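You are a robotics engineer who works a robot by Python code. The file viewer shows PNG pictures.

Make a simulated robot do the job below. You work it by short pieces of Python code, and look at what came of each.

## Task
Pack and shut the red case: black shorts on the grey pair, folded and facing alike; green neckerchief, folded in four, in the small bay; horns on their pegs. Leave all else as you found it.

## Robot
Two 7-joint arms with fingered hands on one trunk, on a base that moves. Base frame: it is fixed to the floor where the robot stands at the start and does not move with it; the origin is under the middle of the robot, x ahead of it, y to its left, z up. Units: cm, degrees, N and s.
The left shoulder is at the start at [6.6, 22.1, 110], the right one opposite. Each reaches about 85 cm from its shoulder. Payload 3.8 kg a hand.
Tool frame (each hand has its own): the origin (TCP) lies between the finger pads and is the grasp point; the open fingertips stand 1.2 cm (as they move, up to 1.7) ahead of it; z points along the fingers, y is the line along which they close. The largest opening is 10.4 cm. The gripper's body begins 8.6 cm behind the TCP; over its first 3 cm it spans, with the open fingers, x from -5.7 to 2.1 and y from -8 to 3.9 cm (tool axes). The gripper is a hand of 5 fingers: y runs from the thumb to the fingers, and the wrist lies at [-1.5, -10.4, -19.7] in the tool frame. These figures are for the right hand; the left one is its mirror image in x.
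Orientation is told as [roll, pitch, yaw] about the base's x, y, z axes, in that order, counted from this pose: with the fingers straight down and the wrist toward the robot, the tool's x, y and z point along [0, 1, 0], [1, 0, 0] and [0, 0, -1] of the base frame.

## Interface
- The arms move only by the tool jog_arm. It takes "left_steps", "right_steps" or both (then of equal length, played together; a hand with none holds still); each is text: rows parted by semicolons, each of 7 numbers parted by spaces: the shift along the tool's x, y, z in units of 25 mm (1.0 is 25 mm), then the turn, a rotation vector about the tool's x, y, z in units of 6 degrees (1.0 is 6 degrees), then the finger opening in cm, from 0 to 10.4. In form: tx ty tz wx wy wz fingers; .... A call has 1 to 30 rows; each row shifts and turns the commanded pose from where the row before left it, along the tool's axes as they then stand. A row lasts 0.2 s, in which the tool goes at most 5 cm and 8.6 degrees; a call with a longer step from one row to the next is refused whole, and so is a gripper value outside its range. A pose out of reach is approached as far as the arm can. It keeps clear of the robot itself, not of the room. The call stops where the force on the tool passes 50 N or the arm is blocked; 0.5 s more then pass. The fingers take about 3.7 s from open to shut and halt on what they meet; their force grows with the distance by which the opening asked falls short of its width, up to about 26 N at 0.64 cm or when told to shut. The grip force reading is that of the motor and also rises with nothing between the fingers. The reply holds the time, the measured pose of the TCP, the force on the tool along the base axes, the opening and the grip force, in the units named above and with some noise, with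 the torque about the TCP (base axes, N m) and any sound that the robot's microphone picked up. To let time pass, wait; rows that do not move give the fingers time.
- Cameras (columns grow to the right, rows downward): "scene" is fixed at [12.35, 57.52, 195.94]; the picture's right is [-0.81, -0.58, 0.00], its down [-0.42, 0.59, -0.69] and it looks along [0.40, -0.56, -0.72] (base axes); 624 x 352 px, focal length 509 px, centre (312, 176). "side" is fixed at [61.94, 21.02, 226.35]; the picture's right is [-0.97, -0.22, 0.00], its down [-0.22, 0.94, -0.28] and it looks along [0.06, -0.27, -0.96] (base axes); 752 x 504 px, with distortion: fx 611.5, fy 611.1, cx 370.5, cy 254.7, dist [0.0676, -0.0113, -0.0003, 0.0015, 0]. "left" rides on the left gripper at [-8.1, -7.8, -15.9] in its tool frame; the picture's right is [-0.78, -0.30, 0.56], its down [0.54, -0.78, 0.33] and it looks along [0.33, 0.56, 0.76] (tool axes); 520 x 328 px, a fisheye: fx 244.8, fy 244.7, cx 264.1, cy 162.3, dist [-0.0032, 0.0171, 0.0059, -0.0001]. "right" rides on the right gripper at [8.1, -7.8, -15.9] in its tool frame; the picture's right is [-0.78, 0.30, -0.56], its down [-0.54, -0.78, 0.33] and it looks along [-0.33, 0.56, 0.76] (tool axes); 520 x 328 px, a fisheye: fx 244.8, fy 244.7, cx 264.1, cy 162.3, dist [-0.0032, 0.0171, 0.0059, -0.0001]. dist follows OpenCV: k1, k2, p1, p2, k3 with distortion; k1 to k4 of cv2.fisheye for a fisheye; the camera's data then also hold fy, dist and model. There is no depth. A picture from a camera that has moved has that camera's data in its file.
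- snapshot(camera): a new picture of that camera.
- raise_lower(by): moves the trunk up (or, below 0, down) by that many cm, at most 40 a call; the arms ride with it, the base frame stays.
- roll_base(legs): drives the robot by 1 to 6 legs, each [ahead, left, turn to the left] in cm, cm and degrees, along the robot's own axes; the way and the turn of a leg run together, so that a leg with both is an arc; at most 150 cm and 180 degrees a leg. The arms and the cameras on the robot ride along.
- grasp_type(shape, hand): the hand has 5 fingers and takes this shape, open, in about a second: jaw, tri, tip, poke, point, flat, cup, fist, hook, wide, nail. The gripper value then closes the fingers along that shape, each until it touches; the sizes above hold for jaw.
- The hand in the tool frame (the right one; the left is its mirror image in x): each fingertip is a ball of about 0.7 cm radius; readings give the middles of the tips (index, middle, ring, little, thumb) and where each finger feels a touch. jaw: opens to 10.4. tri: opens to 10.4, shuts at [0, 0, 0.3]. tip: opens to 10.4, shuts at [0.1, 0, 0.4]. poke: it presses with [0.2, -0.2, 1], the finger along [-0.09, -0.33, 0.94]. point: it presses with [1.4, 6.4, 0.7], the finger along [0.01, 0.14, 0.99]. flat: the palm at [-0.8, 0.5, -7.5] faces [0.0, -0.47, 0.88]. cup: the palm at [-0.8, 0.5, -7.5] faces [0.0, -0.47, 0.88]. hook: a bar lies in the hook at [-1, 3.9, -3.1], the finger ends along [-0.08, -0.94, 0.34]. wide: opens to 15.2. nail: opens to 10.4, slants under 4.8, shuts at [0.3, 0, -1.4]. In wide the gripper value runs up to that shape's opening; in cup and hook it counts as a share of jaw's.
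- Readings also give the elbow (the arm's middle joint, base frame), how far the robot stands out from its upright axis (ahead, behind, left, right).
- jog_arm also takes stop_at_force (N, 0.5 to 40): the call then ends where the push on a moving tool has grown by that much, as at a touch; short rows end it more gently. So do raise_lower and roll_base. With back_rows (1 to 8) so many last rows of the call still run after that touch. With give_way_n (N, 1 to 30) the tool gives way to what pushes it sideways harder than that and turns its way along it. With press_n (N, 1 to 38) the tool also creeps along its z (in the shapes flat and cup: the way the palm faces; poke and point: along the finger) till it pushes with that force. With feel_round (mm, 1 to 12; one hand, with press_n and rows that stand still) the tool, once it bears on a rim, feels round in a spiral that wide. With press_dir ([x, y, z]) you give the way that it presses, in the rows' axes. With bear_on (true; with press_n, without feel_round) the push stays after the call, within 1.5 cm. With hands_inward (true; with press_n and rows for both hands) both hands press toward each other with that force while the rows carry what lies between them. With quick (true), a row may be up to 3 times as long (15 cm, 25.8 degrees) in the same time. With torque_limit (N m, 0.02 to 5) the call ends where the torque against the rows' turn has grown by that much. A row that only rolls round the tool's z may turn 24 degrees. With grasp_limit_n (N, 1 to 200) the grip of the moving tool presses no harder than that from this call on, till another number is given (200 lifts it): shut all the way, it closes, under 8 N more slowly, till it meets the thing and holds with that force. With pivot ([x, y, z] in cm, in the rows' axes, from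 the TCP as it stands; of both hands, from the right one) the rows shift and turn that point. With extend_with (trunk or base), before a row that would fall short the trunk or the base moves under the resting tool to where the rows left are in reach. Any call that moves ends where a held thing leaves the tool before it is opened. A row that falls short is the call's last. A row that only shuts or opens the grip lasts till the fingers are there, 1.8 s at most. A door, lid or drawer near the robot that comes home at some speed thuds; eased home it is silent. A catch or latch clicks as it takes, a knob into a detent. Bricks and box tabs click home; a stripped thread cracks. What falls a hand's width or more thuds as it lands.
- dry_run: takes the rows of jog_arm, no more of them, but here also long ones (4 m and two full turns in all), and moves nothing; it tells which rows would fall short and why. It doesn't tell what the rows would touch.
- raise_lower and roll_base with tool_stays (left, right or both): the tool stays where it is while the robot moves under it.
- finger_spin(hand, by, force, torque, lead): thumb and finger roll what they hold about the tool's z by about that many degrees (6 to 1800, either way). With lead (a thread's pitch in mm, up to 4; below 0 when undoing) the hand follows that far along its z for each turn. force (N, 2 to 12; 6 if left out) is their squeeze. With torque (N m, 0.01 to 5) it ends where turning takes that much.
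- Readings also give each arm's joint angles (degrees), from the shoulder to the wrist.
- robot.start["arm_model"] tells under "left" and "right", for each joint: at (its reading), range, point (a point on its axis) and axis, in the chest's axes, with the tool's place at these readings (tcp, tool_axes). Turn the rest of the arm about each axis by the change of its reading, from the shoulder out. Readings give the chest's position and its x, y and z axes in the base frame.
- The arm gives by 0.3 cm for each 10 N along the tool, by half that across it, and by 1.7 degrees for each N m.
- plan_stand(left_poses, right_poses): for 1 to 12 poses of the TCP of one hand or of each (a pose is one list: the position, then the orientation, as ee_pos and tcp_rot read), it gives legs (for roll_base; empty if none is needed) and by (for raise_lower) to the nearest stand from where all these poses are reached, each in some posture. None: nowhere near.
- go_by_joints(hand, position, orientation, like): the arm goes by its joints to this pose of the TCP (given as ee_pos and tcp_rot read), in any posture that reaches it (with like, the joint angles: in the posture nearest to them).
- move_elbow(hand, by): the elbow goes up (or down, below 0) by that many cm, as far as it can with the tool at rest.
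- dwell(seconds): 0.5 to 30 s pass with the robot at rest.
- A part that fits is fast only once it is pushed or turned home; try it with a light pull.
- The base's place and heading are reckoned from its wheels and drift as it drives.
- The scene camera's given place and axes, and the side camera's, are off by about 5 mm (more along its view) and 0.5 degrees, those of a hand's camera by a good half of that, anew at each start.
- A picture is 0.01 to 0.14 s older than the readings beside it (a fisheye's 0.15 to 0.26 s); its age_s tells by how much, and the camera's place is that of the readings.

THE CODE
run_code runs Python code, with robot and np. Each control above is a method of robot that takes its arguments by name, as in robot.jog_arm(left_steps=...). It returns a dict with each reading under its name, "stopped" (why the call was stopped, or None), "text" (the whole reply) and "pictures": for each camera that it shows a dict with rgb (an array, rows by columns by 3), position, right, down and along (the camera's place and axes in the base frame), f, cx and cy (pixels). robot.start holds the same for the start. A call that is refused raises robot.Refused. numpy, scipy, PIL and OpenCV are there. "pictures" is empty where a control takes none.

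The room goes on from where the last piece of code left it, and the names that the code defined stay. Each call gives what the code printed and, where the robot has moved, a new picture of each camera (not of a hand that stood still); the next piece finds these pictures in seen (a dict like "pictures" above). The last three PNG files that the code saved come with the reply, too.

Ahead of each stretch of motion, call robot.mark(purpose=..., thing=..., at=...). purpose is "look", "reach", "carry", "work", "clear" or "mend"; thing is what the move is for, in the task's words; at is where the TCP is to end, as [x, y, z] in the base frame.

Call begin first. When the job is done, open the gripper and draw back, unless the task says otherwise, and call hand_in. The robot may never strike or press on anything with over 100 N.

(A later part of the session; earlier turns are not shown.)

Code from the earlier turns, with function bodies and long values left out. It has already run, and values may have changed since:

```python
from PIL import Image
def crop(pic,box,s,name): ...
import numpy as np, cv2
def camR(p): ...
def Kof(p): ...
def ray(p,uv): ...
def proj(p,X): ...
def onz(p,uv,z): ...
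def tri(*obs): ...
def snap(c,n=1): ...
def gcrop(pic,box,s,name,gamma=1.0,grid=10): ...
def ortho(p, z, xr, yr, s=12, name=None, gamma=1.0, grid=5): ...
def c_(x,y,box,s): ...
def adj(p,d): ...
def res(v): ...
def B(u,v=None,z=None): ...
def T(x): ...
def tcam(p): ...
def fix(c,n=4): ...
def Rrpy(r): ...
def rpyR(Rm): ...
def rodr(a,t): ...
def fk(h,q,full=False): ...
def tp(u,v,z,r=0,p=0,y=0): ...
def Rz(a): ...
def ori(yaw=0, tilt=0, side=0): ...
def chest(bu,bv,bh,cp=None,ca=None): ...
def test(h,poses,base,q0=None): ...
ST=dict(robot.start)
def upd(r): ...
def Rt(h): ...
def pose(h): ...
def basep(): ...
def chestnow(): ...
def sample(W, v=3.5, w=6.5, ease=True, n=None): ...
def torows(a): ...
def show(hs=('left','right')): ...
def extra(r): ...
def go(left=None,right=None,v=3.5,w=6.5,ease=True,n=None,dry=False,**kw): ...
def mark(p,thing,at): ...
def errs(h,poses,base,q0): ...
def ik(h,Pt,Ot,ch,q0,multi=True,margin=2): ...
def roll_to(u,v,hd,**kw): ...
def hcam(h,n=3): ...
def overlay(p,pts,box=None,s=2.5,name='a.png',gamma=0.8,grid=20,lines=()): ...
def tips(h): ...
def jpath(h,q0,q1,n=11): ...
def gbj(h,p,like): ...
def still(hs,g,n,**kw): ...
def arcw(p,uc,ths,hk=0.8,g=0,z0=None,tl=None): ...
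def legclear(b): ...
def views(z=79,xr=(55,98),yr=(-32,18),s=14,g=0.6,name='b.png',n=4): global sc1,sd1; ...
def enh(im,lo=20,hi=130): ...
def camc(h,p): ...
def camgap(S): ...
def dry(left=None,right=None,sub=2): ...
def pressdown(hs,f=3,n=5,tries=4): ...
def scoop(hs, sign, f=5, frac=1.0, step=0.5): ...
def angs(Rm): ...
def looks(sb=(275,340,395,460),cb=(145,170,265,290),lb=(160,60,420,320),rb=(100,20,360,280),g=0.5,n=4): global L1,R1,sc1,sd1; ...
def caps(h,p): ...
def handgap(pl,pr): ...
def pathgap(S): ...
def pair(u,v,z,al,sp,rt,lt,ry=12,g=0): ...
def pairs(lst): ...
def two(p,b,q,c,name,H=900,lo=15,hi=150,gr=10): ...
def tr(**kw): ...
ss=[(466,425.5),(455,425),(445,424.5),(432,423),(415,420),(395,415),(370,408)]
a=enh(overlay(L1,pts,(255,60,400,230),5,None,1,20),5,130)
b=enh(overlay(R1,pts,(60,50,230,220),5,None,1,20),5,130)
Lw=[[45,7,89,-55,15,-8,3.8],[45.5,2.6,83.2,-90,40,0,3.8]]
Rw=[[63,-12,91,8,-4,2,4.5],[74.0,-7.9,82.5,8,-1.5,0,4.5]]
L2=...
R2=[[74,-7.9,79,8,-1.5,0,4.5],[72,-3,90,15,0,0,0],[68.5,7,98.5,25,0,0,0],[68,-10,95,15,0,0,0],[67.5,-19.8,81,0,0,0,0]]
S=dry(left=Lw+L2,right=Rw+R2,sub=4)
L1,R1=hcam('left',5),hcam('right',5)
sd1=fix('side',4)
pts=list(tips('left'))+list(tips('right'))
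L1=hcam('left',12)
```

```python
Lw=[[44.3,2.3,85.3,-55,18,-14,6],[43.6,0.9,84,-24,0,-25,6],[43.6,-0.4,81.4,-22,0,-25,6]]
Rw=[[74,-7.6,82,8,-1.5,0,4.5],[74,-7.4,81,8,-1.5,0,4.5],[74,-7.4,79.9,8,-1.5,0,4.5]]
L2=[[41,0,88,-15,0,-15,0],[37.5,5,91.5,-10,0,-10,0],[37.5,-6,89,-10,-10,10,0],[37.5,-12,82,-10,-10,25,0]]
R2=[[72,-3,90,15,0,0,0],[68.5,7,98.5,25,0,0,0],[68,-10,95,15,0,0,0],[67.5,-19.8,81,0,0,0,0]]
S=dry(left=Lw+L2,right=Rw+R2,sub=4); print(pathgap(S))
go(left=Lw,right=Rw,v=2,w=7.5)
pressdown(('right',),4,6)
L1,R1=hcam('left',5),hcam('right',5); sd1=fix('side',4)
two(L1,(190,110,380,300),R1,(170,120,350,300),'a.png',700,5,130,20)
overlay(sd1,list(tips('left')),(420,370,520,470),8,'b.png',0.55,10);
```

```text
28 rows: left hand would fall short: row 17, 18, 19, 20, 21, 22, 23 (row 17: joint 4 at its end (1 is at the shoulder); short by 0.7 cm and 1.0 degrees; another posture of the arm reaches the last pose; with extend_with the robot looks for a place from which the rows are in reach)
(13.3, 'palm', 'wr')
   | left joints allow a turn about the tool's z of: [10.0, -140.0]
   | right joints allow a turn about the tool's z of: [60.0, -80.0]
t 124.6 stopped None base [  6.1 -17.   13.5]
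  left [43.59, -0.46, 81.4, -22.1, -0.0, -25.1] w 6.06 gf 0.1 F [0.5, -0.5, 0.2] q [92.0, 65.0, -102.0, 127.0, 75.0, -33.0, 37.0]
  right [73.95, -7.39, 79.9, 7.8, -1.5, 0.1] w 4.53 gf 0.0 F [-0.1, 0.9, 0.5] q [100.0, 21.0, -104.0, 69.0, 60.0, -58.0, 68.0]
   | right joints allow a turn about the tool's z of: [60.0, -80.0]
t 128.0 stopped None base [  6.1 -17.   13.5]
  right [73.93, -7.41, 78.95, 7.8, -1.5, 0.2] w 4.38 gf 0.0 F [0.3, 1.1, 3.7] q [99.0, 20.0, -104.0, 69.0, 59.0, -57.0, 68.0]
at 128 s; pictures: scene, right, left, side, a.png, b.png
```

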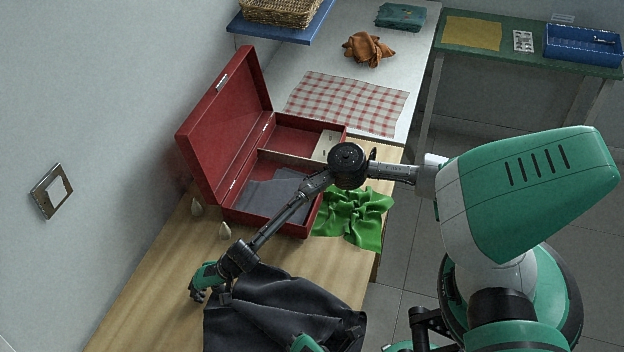

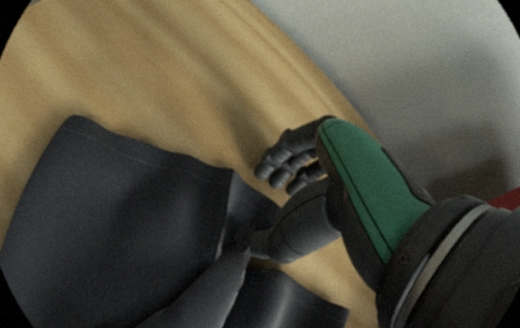

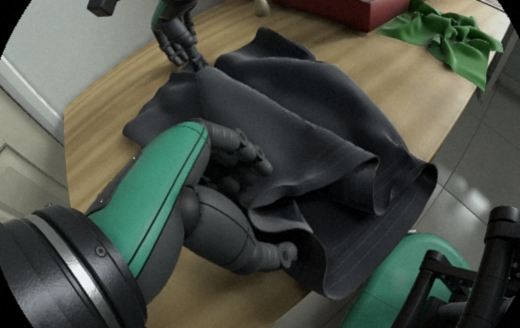

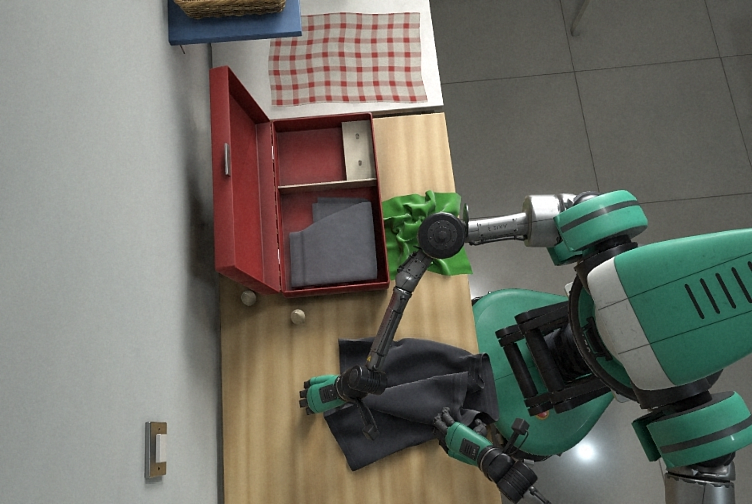

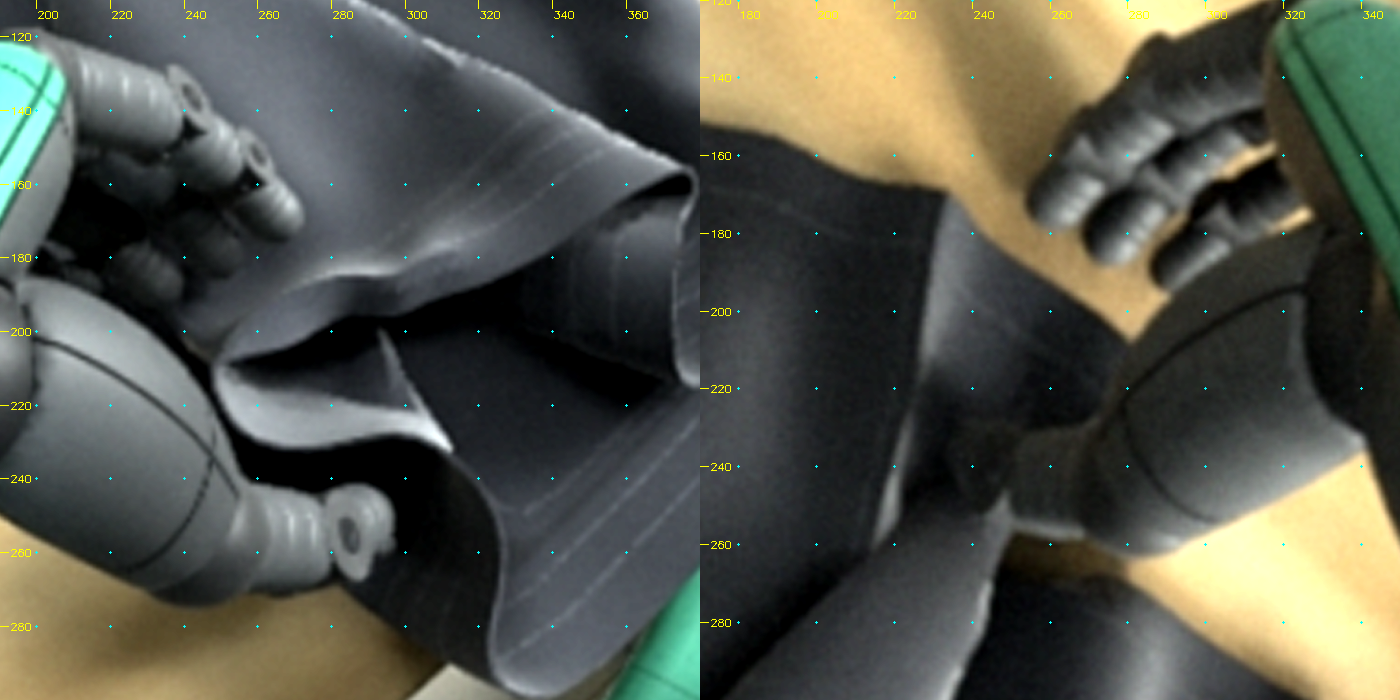

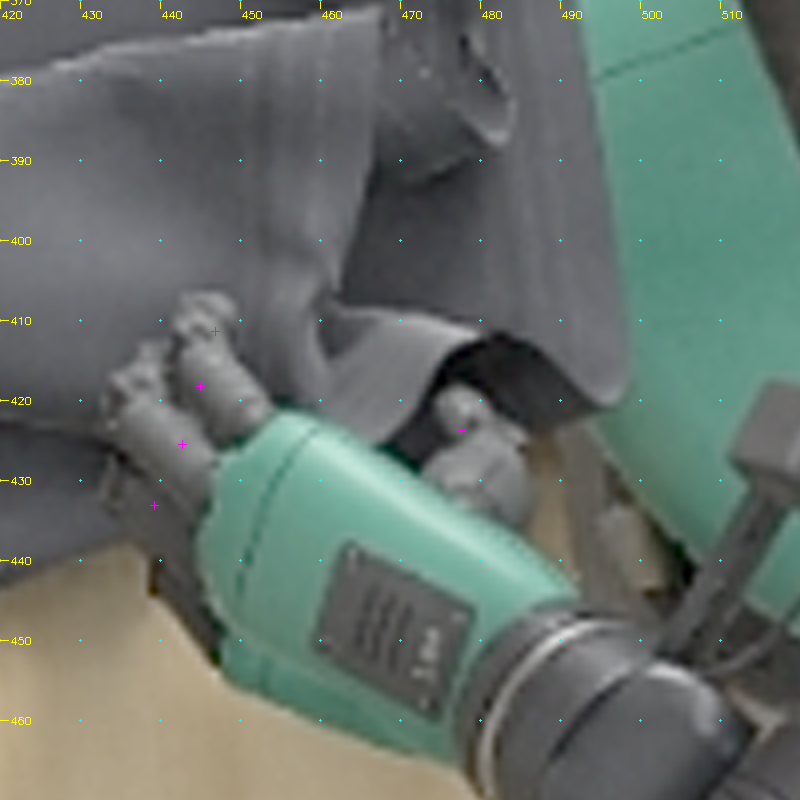

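```python
mark('work','black shorts',pose('right'))
n=12; gl=np.linspace(6,0,n+1); gr=np.linspace(4.5,0,n+1)
scoop(('right',),-1,4,0.7)
r=still(('left',),0,1)
if ST['left_gripper_force']<20: r=still(('left',),0,1)
print(ST['left_fingertips'])
L1,R1=hcam('left',5),hcam('right',5)
two(L1,(190,110,380,300),R1,(170,120,350,300),'a.png',700,5,130,20)
for yl,tl,sl in [(-35,-10,-10),(-45,-15,0),(-60,-10,0)]:
    L2=[[41.3,0.3,87,-28,-5,-22,0],[38.5,4.5,91,yl,tl,-20,0],[38,-5,89.5,yl,tl,sl,0],[37.5,-12,82,yl,tl-10,sl+15,0]]
    R2=[[71,-3,89,15,0,0,0],[68.5,7,98.5,25,0,0,0],[68,-9,96,15,0,0,0],[67.5,-19.8,81,0,0,0,0]]
    S=dry(left=L2,right=R2,sub=5); print(pathgap(S))
```

```text
| right_touch: [[0.75, 1.34, 1.24], -, -, -, -]
   | right joints allow a turn about the tool's z of: [60.0, -90.0]
t 130.7 stopped None base [  6.1 -17.   13.5]
  right [72.41, -7.62, 78.82, 7.7, -1.2, 0.2] w 0.33 gf 26.2 F [1.0, -0.9, 4.9] q [99.0, 23.0, -105.0, 74.0, 57.0, -58.0, 72.0]
[[1.0, 1.15, 0.43], [-1.1, 0.52, 0.19], [-2.88, 0.5, 0.07], [-4.3, 0.8, -1.23], [0.29, 0.47, -0.13]]
   | left joints allow a turn about the tool's z of: [10.0, -140.0]
t 133.9 stopped None base [  6.1 -17.   13.5]
  left [43.56, -0.46, 81.45, -22.1, 0.1, -25.1] w 0.0 gf 26.4 F [0.7, -0.4, 0.2] q [92.0, 65.0, -101.0, 127.0, 75.0, -33.0, 37.0]
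[[-0.72, 0.51, 0.46], [1.19, 0.35, 0.44], [2.79, 0.03, 0.03], [4.27, 0.24, -1.25], [-0.01, -0.71, 0.36]]
20 rows: every row is in reach
(12.4, 'palm', 'wr')
20 rows: every row is in reach
(10.4, 'wr', 'cam')
20 rows: every row is in reach
(9.2, 'wr', 'cam')
at 134 s; pictures: scene, right, left, side, a.png
```

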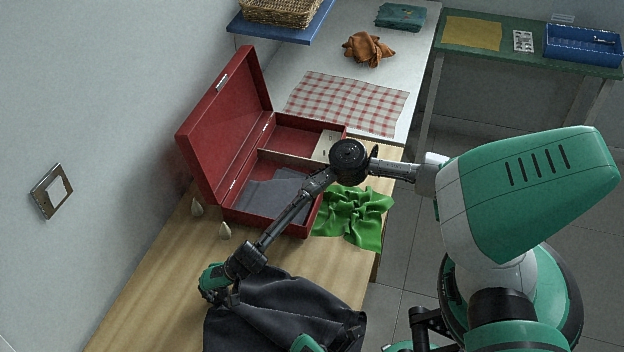

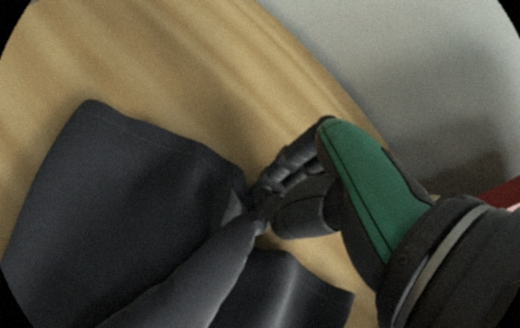

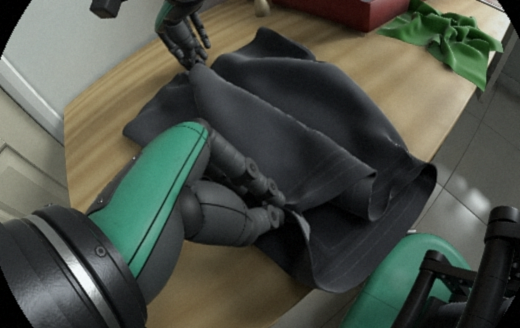

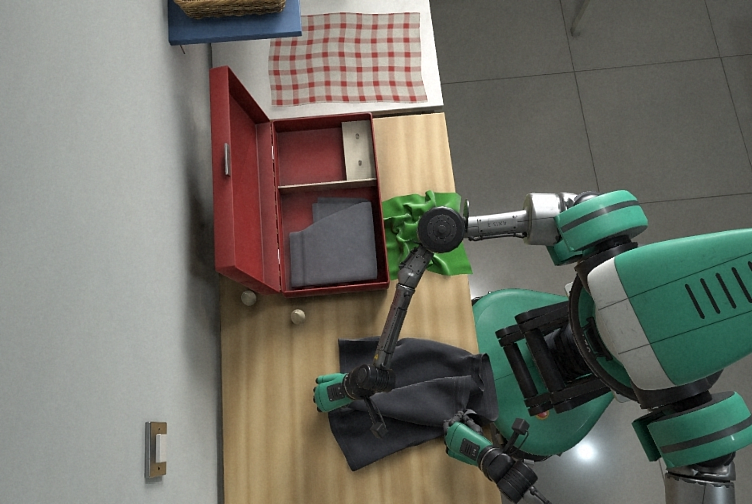

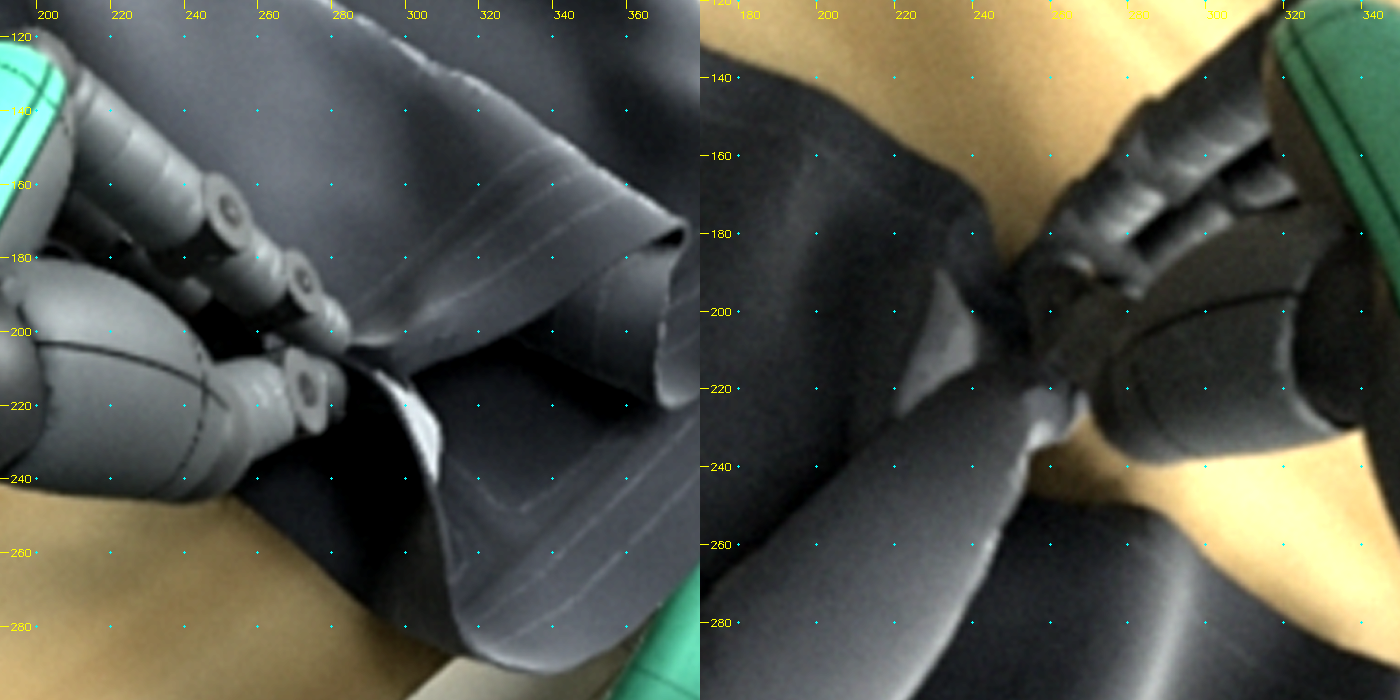

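```python
mark('mend','black shorts',(68.5,5,98))
go(left=[[41.3,0.2,86,-28,-5,-22,0],[38.3,3.5,90.3,-35,-10,-20,0]],right=[[71,-3.5,88.5,15,0,0,0],[68.5,5,98,25,0,0,0]],v=1.8,w=5)
views(xr=(28,82),yr=(-30,18))
L1,R1=hcam('left',6),hcam('right',6)
two(L1,(160,0,520,328),R1,(0,0,360,328),'a.png',720,5,130,20)
```

```text
| left joints allow a turn about the tool's z of: [190.0, -180.0]
   | right joints allow a turn about the tool's z of: [50.0, -60.0]
t 137.5 stopped None base [  6.1 -17.   13.5]
  left [38.38, 3.47, 90.29, -34.8, -10.2, -20.1] w 0.0 gf 26.1 F [1.1, -0.5, -0.3] q [103.0, 71.0, -92.0, 132.0, 102.0, -59.0, 17.0]
  right [68.59, 4.98, 97.62, 24.9, -0.2, -0.3] w 0.06 gf 25.6 F [-0.3, 0.2, -0.2] q [112.0, 8.0, -93.0, 64.0, 73.0, -68.0, 49.0]
at 138 s; pictures: scene, right, left, side, b.png, a.png
```

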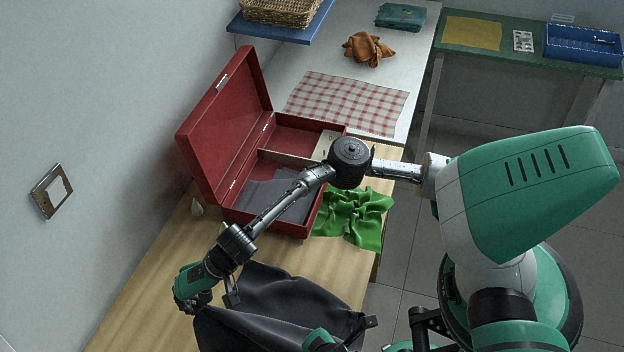

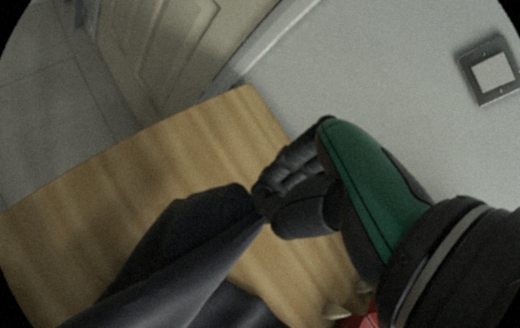

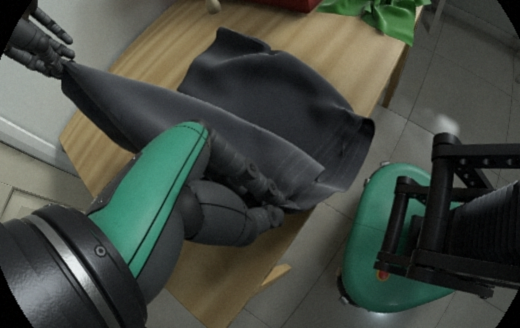

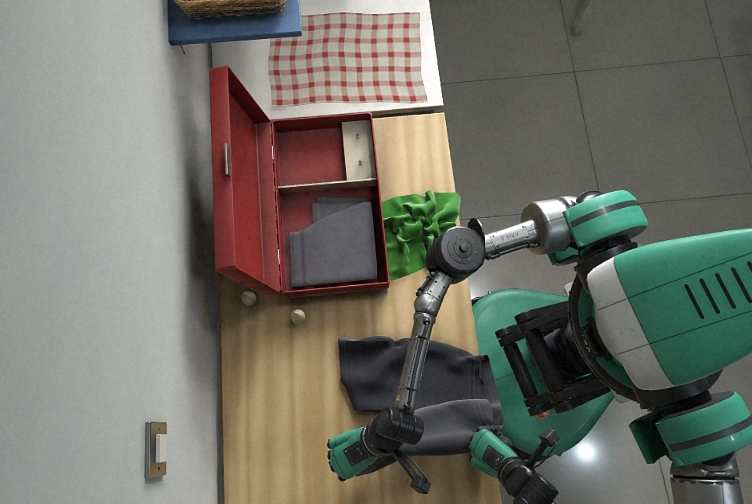

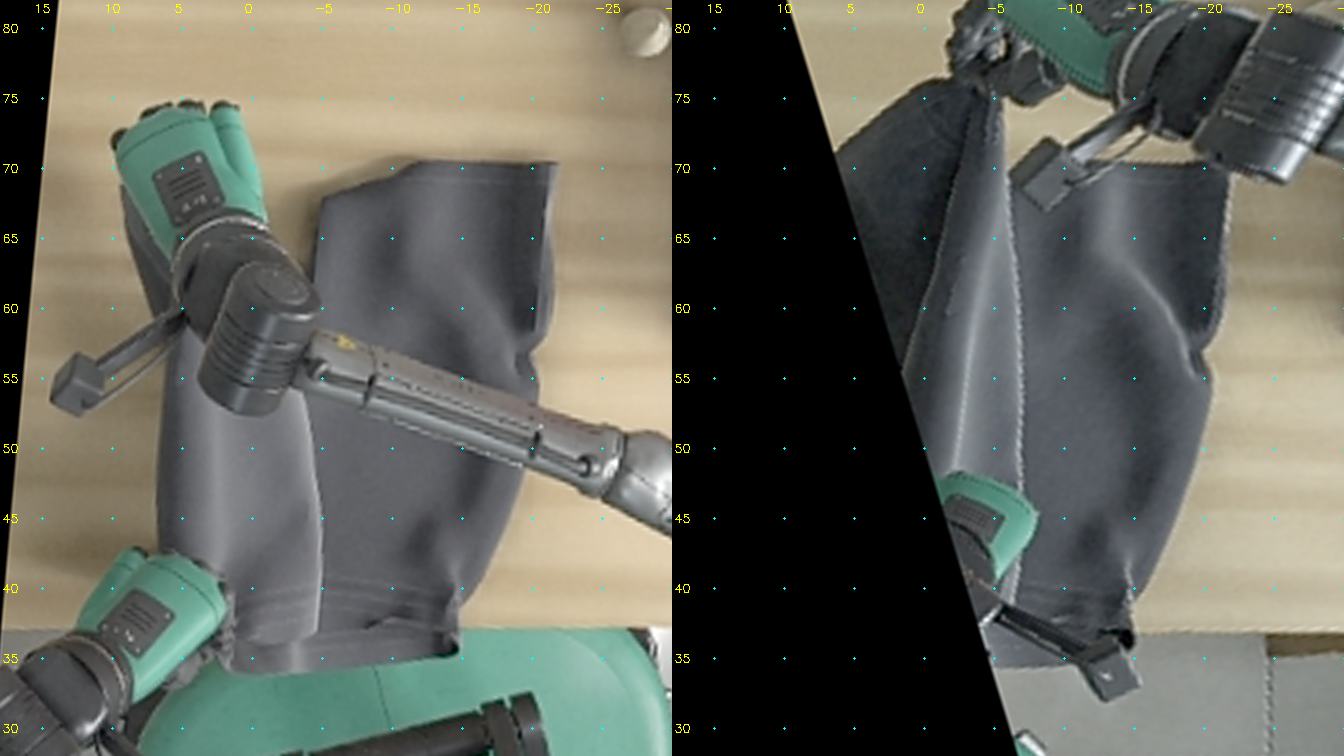

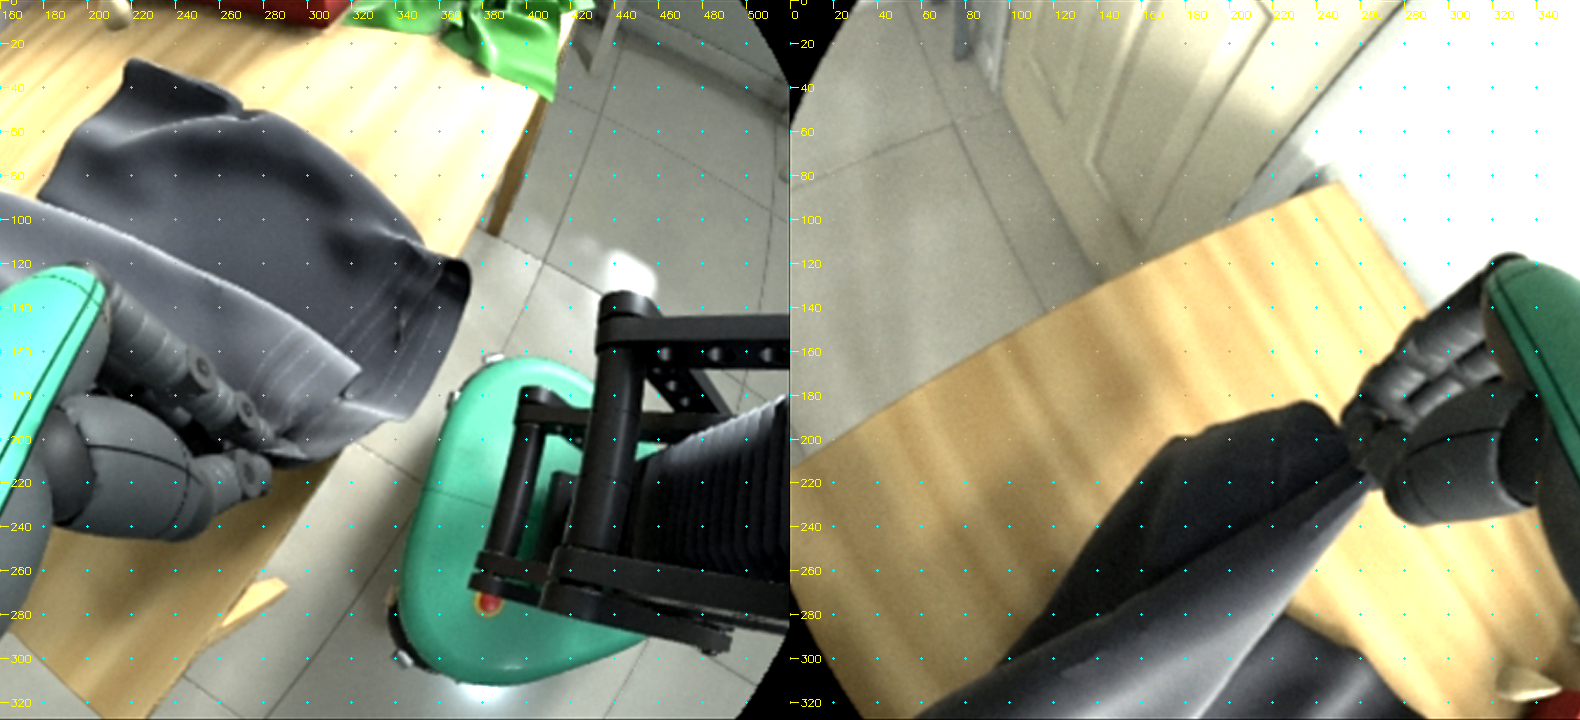

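```python
Lw=[[38,9.5,88.5,-35,-8,-15,0],[37.8,15,84.5,-35,-5,-10,0]]; Rw=[[68.8,14,95,35,0,18,0],[69.3,22.5,88,42,5,35,0]]
S=dry(left=Lw,right=Rw,sub=6); print(pathgap(S))
print(errs('right',[x[:6] for x in Rw],tuple(basep()),ST['right_joint angles']),errs('left',[x[:6] for x in Lw],tuple(basep()),ST['left_joint angles']))
```

```text
12 rows: right hand would fall short: row 9, 10, 11, 12 (row 9: the arm is stretched; short by 1.9 cm and 3.0 degrees; the last pose is in reach with the trunk moved by -10.0 cm; with extend_with the robot looks for a place from which the rows are in reach)
(14.0, 'wr', 'cam')
0.0(e34,w-55) 5.0(e11,w-35) 0.0(e131,w-62) 0.0(e128,w-51)
at 138 s; pictures: scene, side
```

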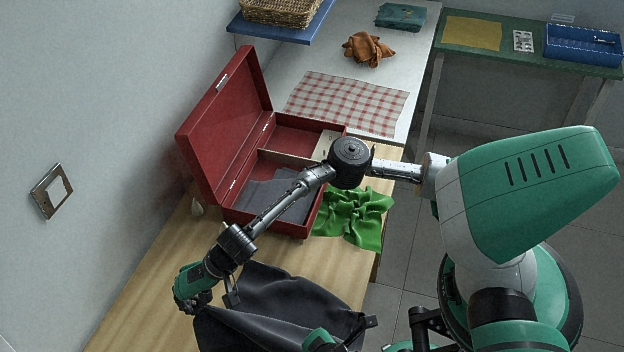

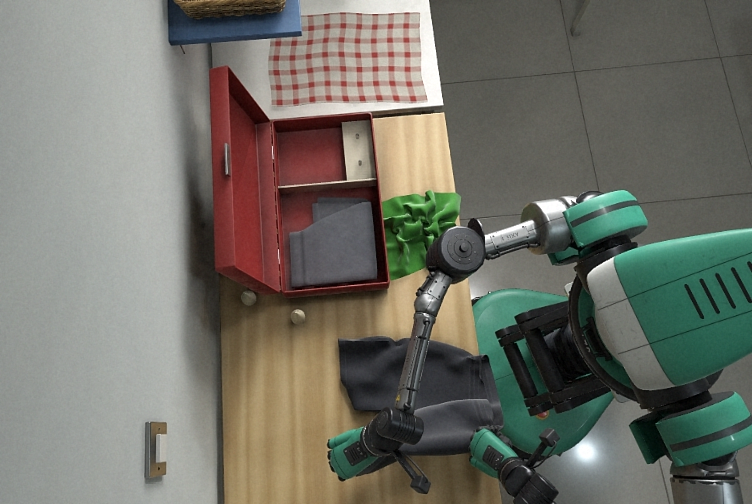

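```python
Lw=[[38,9.5,88.5,-35,-8,-15,0],[37.8,14.5,85,-35,-5,-10,0]]; Rw=[[68.8,14,95,38,18,8,0],[69.3,22,88.5,48,38,12,0]]
S=dry(left=Lw,right=Rw,sub=6)
mark('mend','black shorts',(69.3,22,88.5))
go(left=Lw,right=Rw,v=1.8,w=5)
views(xr=(28,82),yr=(-30,20))
L1,R1=hcam('left',6),hcam('right',6)
two(L1,(100,0,520,328),R1,(0,0,360,328),'a.png',680,5,130,20)
```

```text
12 rows: every row is in reach
   | left joints allow a turn about the tool's z of: [180.0, -150.0]
   | right joints allow a turn about the tool's z of: [60.0, -30.0]
t 141.4 stopped None base [  6.1 -17.   13.5]
  left [37.84, 14.55, 84.98, -34.9, -5.1, -9.7] w 0.0 gf 26.2 F [1.5, -0.3, -0.1] q [96.0, 89.0, -94.0, 131.0, 97.0, -52.0, -8.0]
  right [69.2, 22.03, 88.45, 48.3, 37.9, 11.9] w 0.06 gf 26.7 F [-0.7, -0.3, -0.4] q [87.0, -4.0, -88.0, 46.0, 34.0, -9.0, 55.0]
at 142 s; pictures: scene, right, left, side, b.png, a.png
```

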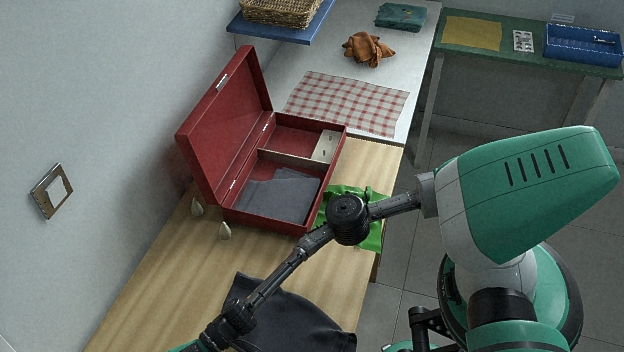

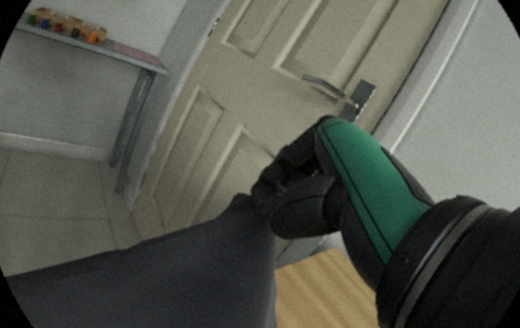

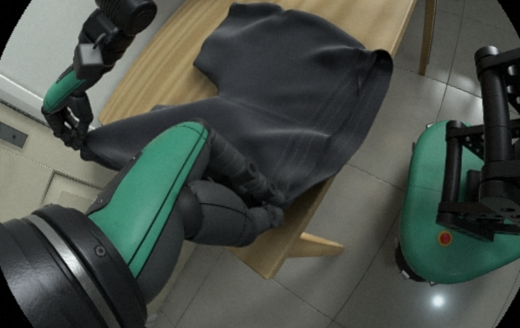

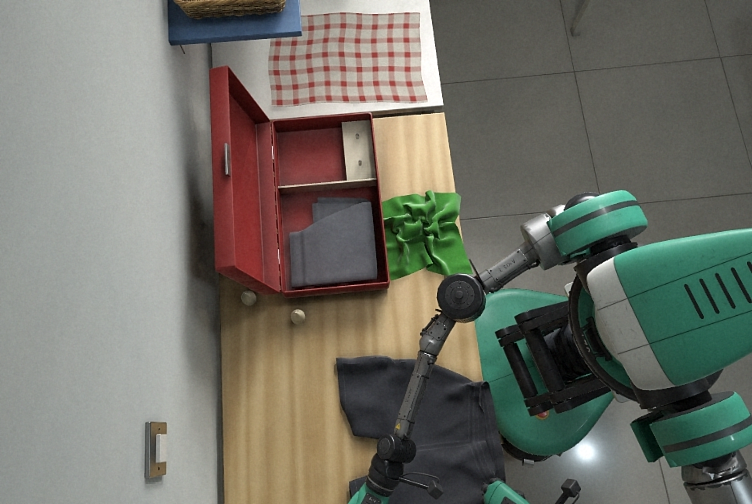

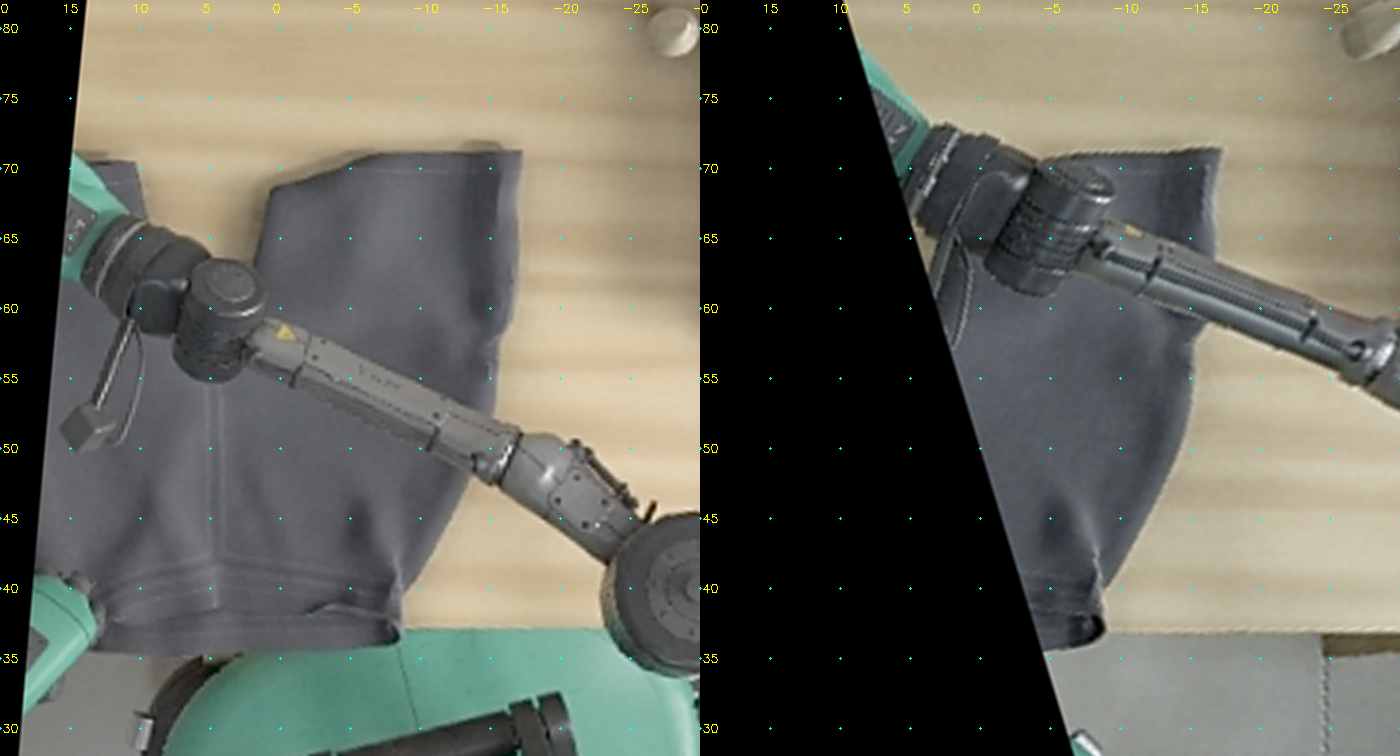

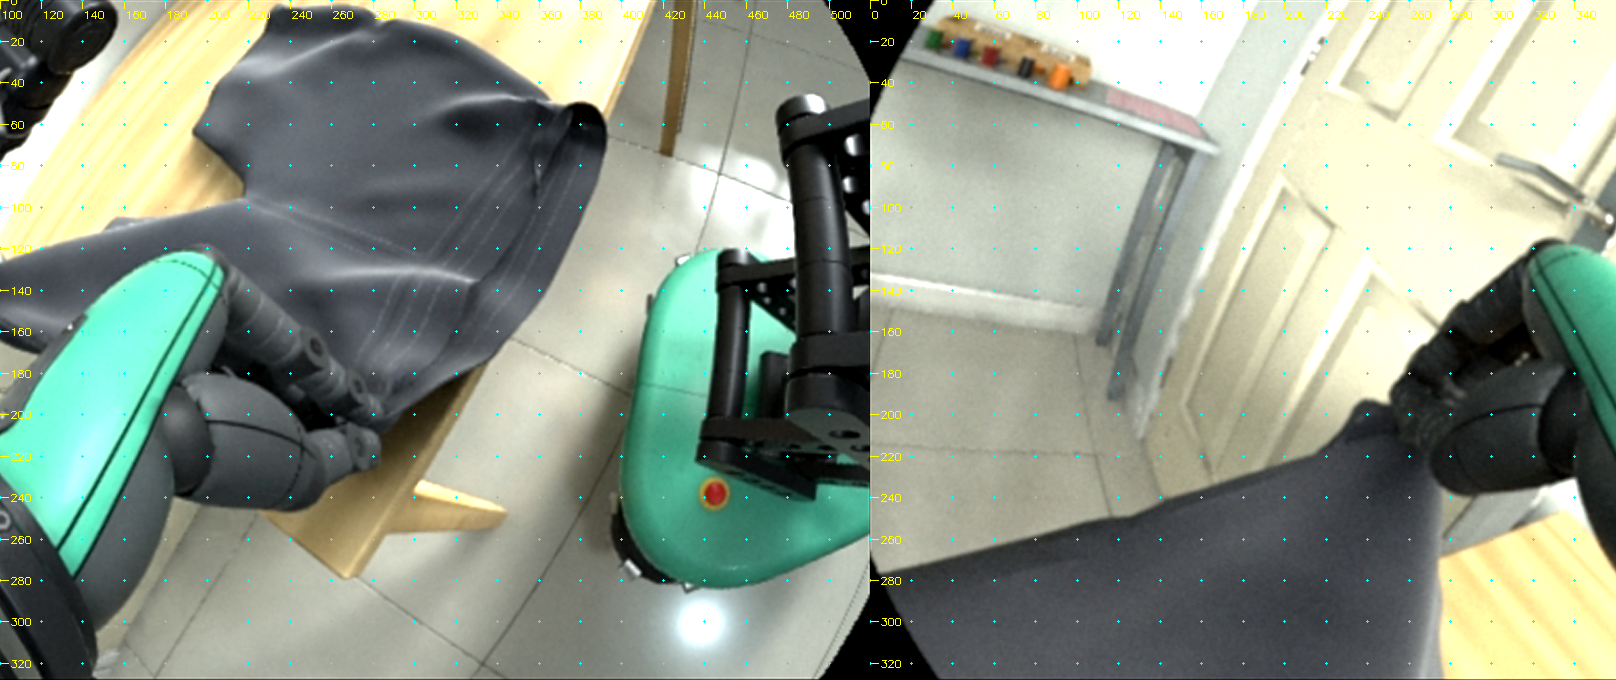

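```python
Lw=[[38,10,88,-35,-8,-14,0],[38,4.6,89.3,-35,-10,-10,0],[37.8,-1.8,87.3,-35,-14,3,0],[37.5,-6.3,82.8,-35,-18,14,0]]
Rw=[[69,14.5,94,38,18,8,0],[68.7,4.6,96.5,24,2,0,0],[68.5,-7,93,14,0,-2,0],[68.3,-14.3,83.3,6,0,-4,0]]
S=dry(left=Lw,right=Rw,sub=6); print(pathgap(S))
mark('work','black shorts',(68.3,-14.3,83.3))
go(left=Lw,right=Rw,v=2.0,w=5)
views(xr=(28,82),yr=(-30,20))
L1,R1=hcam('left',6),hcam('right',6)
two(L1,(100,0,520,328),R1,(0,0,360,328),'a.png',680,5,130,20)
```

```text
24 rows: every row is in reach
(9.0, 'palm', 'cam')
   | left joints allow a turn about the tool's z of: [220.0, -120.0]
   | right joints allow a turn about the tool's z of: [110.0, -130.0]
t 147.1 stopped None base [  6.1 -17.   13.5]
  left [37.47, -6.36, 82.9, -35.3, -17.6, 14.0] w 0.0 gf 25.8 F [1.0, -0.2, 0.5] q [105.0, 30.0, -104.0, 135.0, 60.0, -78.0, 54.0]
  right [68.3, -14.32, 83.24, 6.0, -0.0, -3.7] w 0.06 gf 26.1 F [-0.2, 0.6, 0.3] q [107.0, 36.0, -108.0, 96.0, 55.0, -67.0, 78.0]
at 147 s; pictures: scene, right, left, side, b.png, a.png
```

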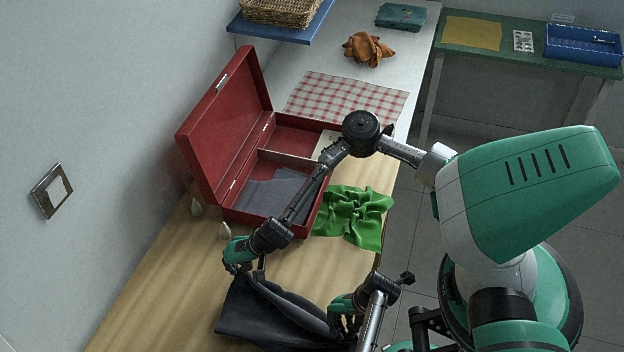

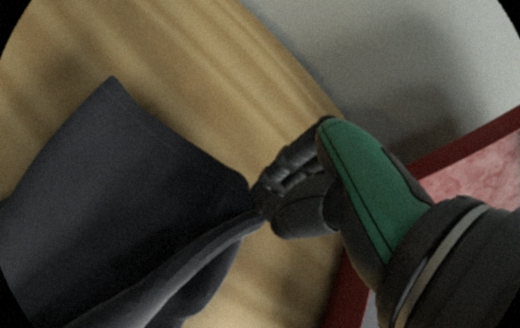

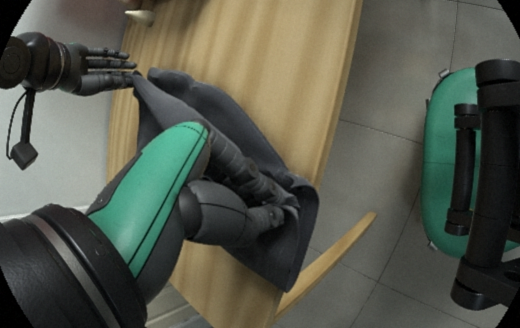

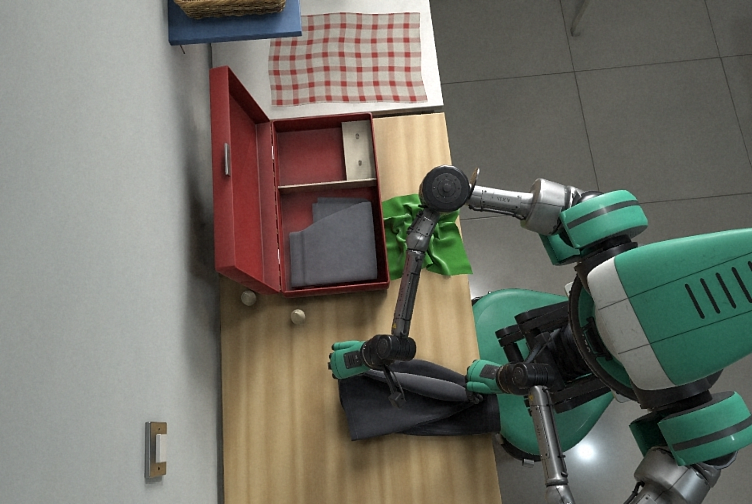

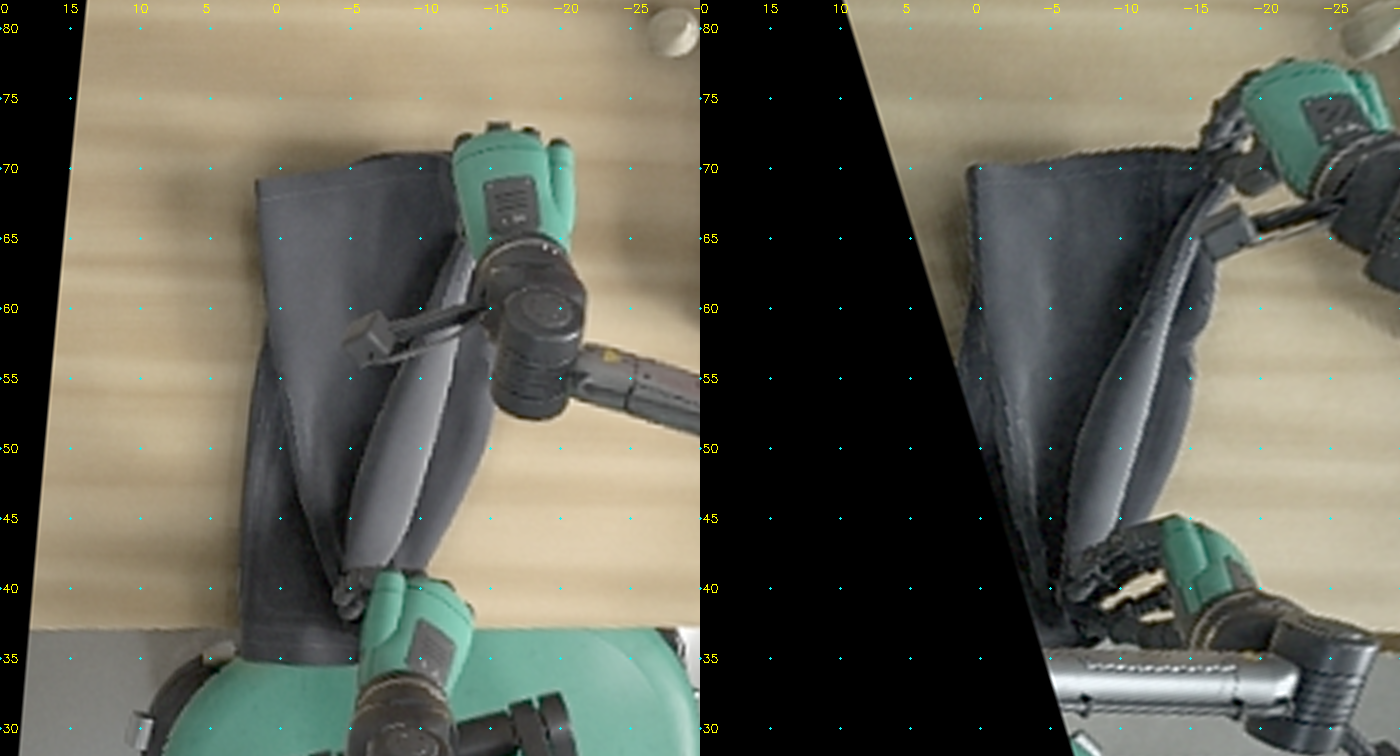

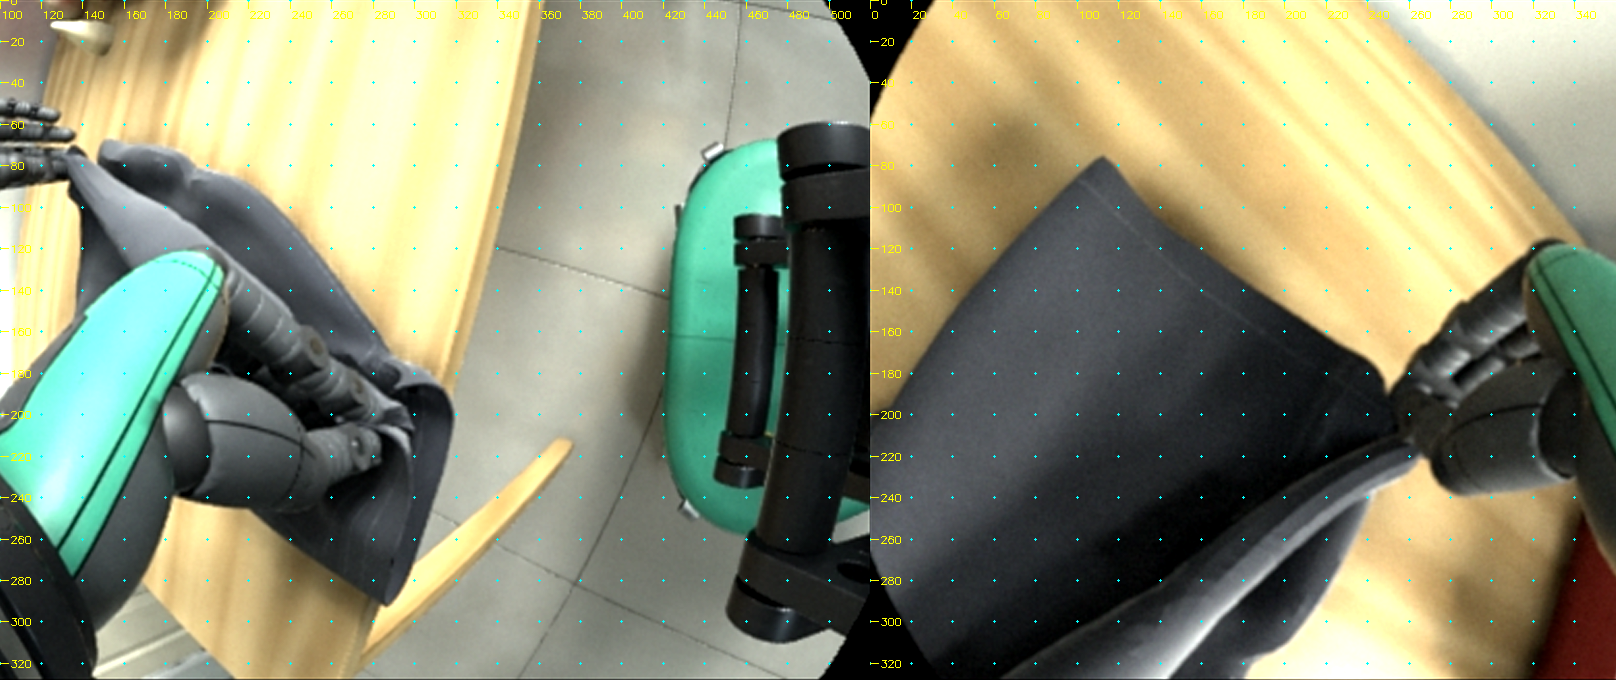

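```python
mark('work','black shorts',(68.5,-7,90))
go(left=[[37.6,-2.5,85.5,-35,-15,8,0],[37.8,1.0,86,-35,-14,5,0]],right=[[68.4,-10.5,87.5,10,0,-2,0],[68.5,-6,90,14,0,0,0]],v=1.5,w=4)
views(xr=(28,82),yr=(-30,20))
L1,R1=hcam('left',6),hcam('right',6)
two(L1,(100,0,520,328),R1,(0,0,360,328),'a.png',680,5,130,20)
```

```text
| left joints allow a turn about the tool's z of: [210.0, -160.0]
   | right joints allow a turn about the tool's z of: [90.0, -100.0]
t 149.7 stopped None base [  6.1 -17.   13.5]
  left [37.84, 1.09, 85.99, -34.9, -14.1, 4.7] w 0.0 gf 26.0 F [0.9, -0.4, 0.0] q [106.0, 56.0, -100.0, 141.0, 70.0, -68.0, 38.0]
  right [68.53, -5.97, 89.98, 14.1, -0.1, -0.1] w 0.06 gf 26.3 F [0.1, 0.6, -0.1] q [112.0, 27.0, -103.0, 88.0, 65.0, -66.0, 68.0]
at 150 s; pictures: scene, right, left, side, b.png, a.png
```

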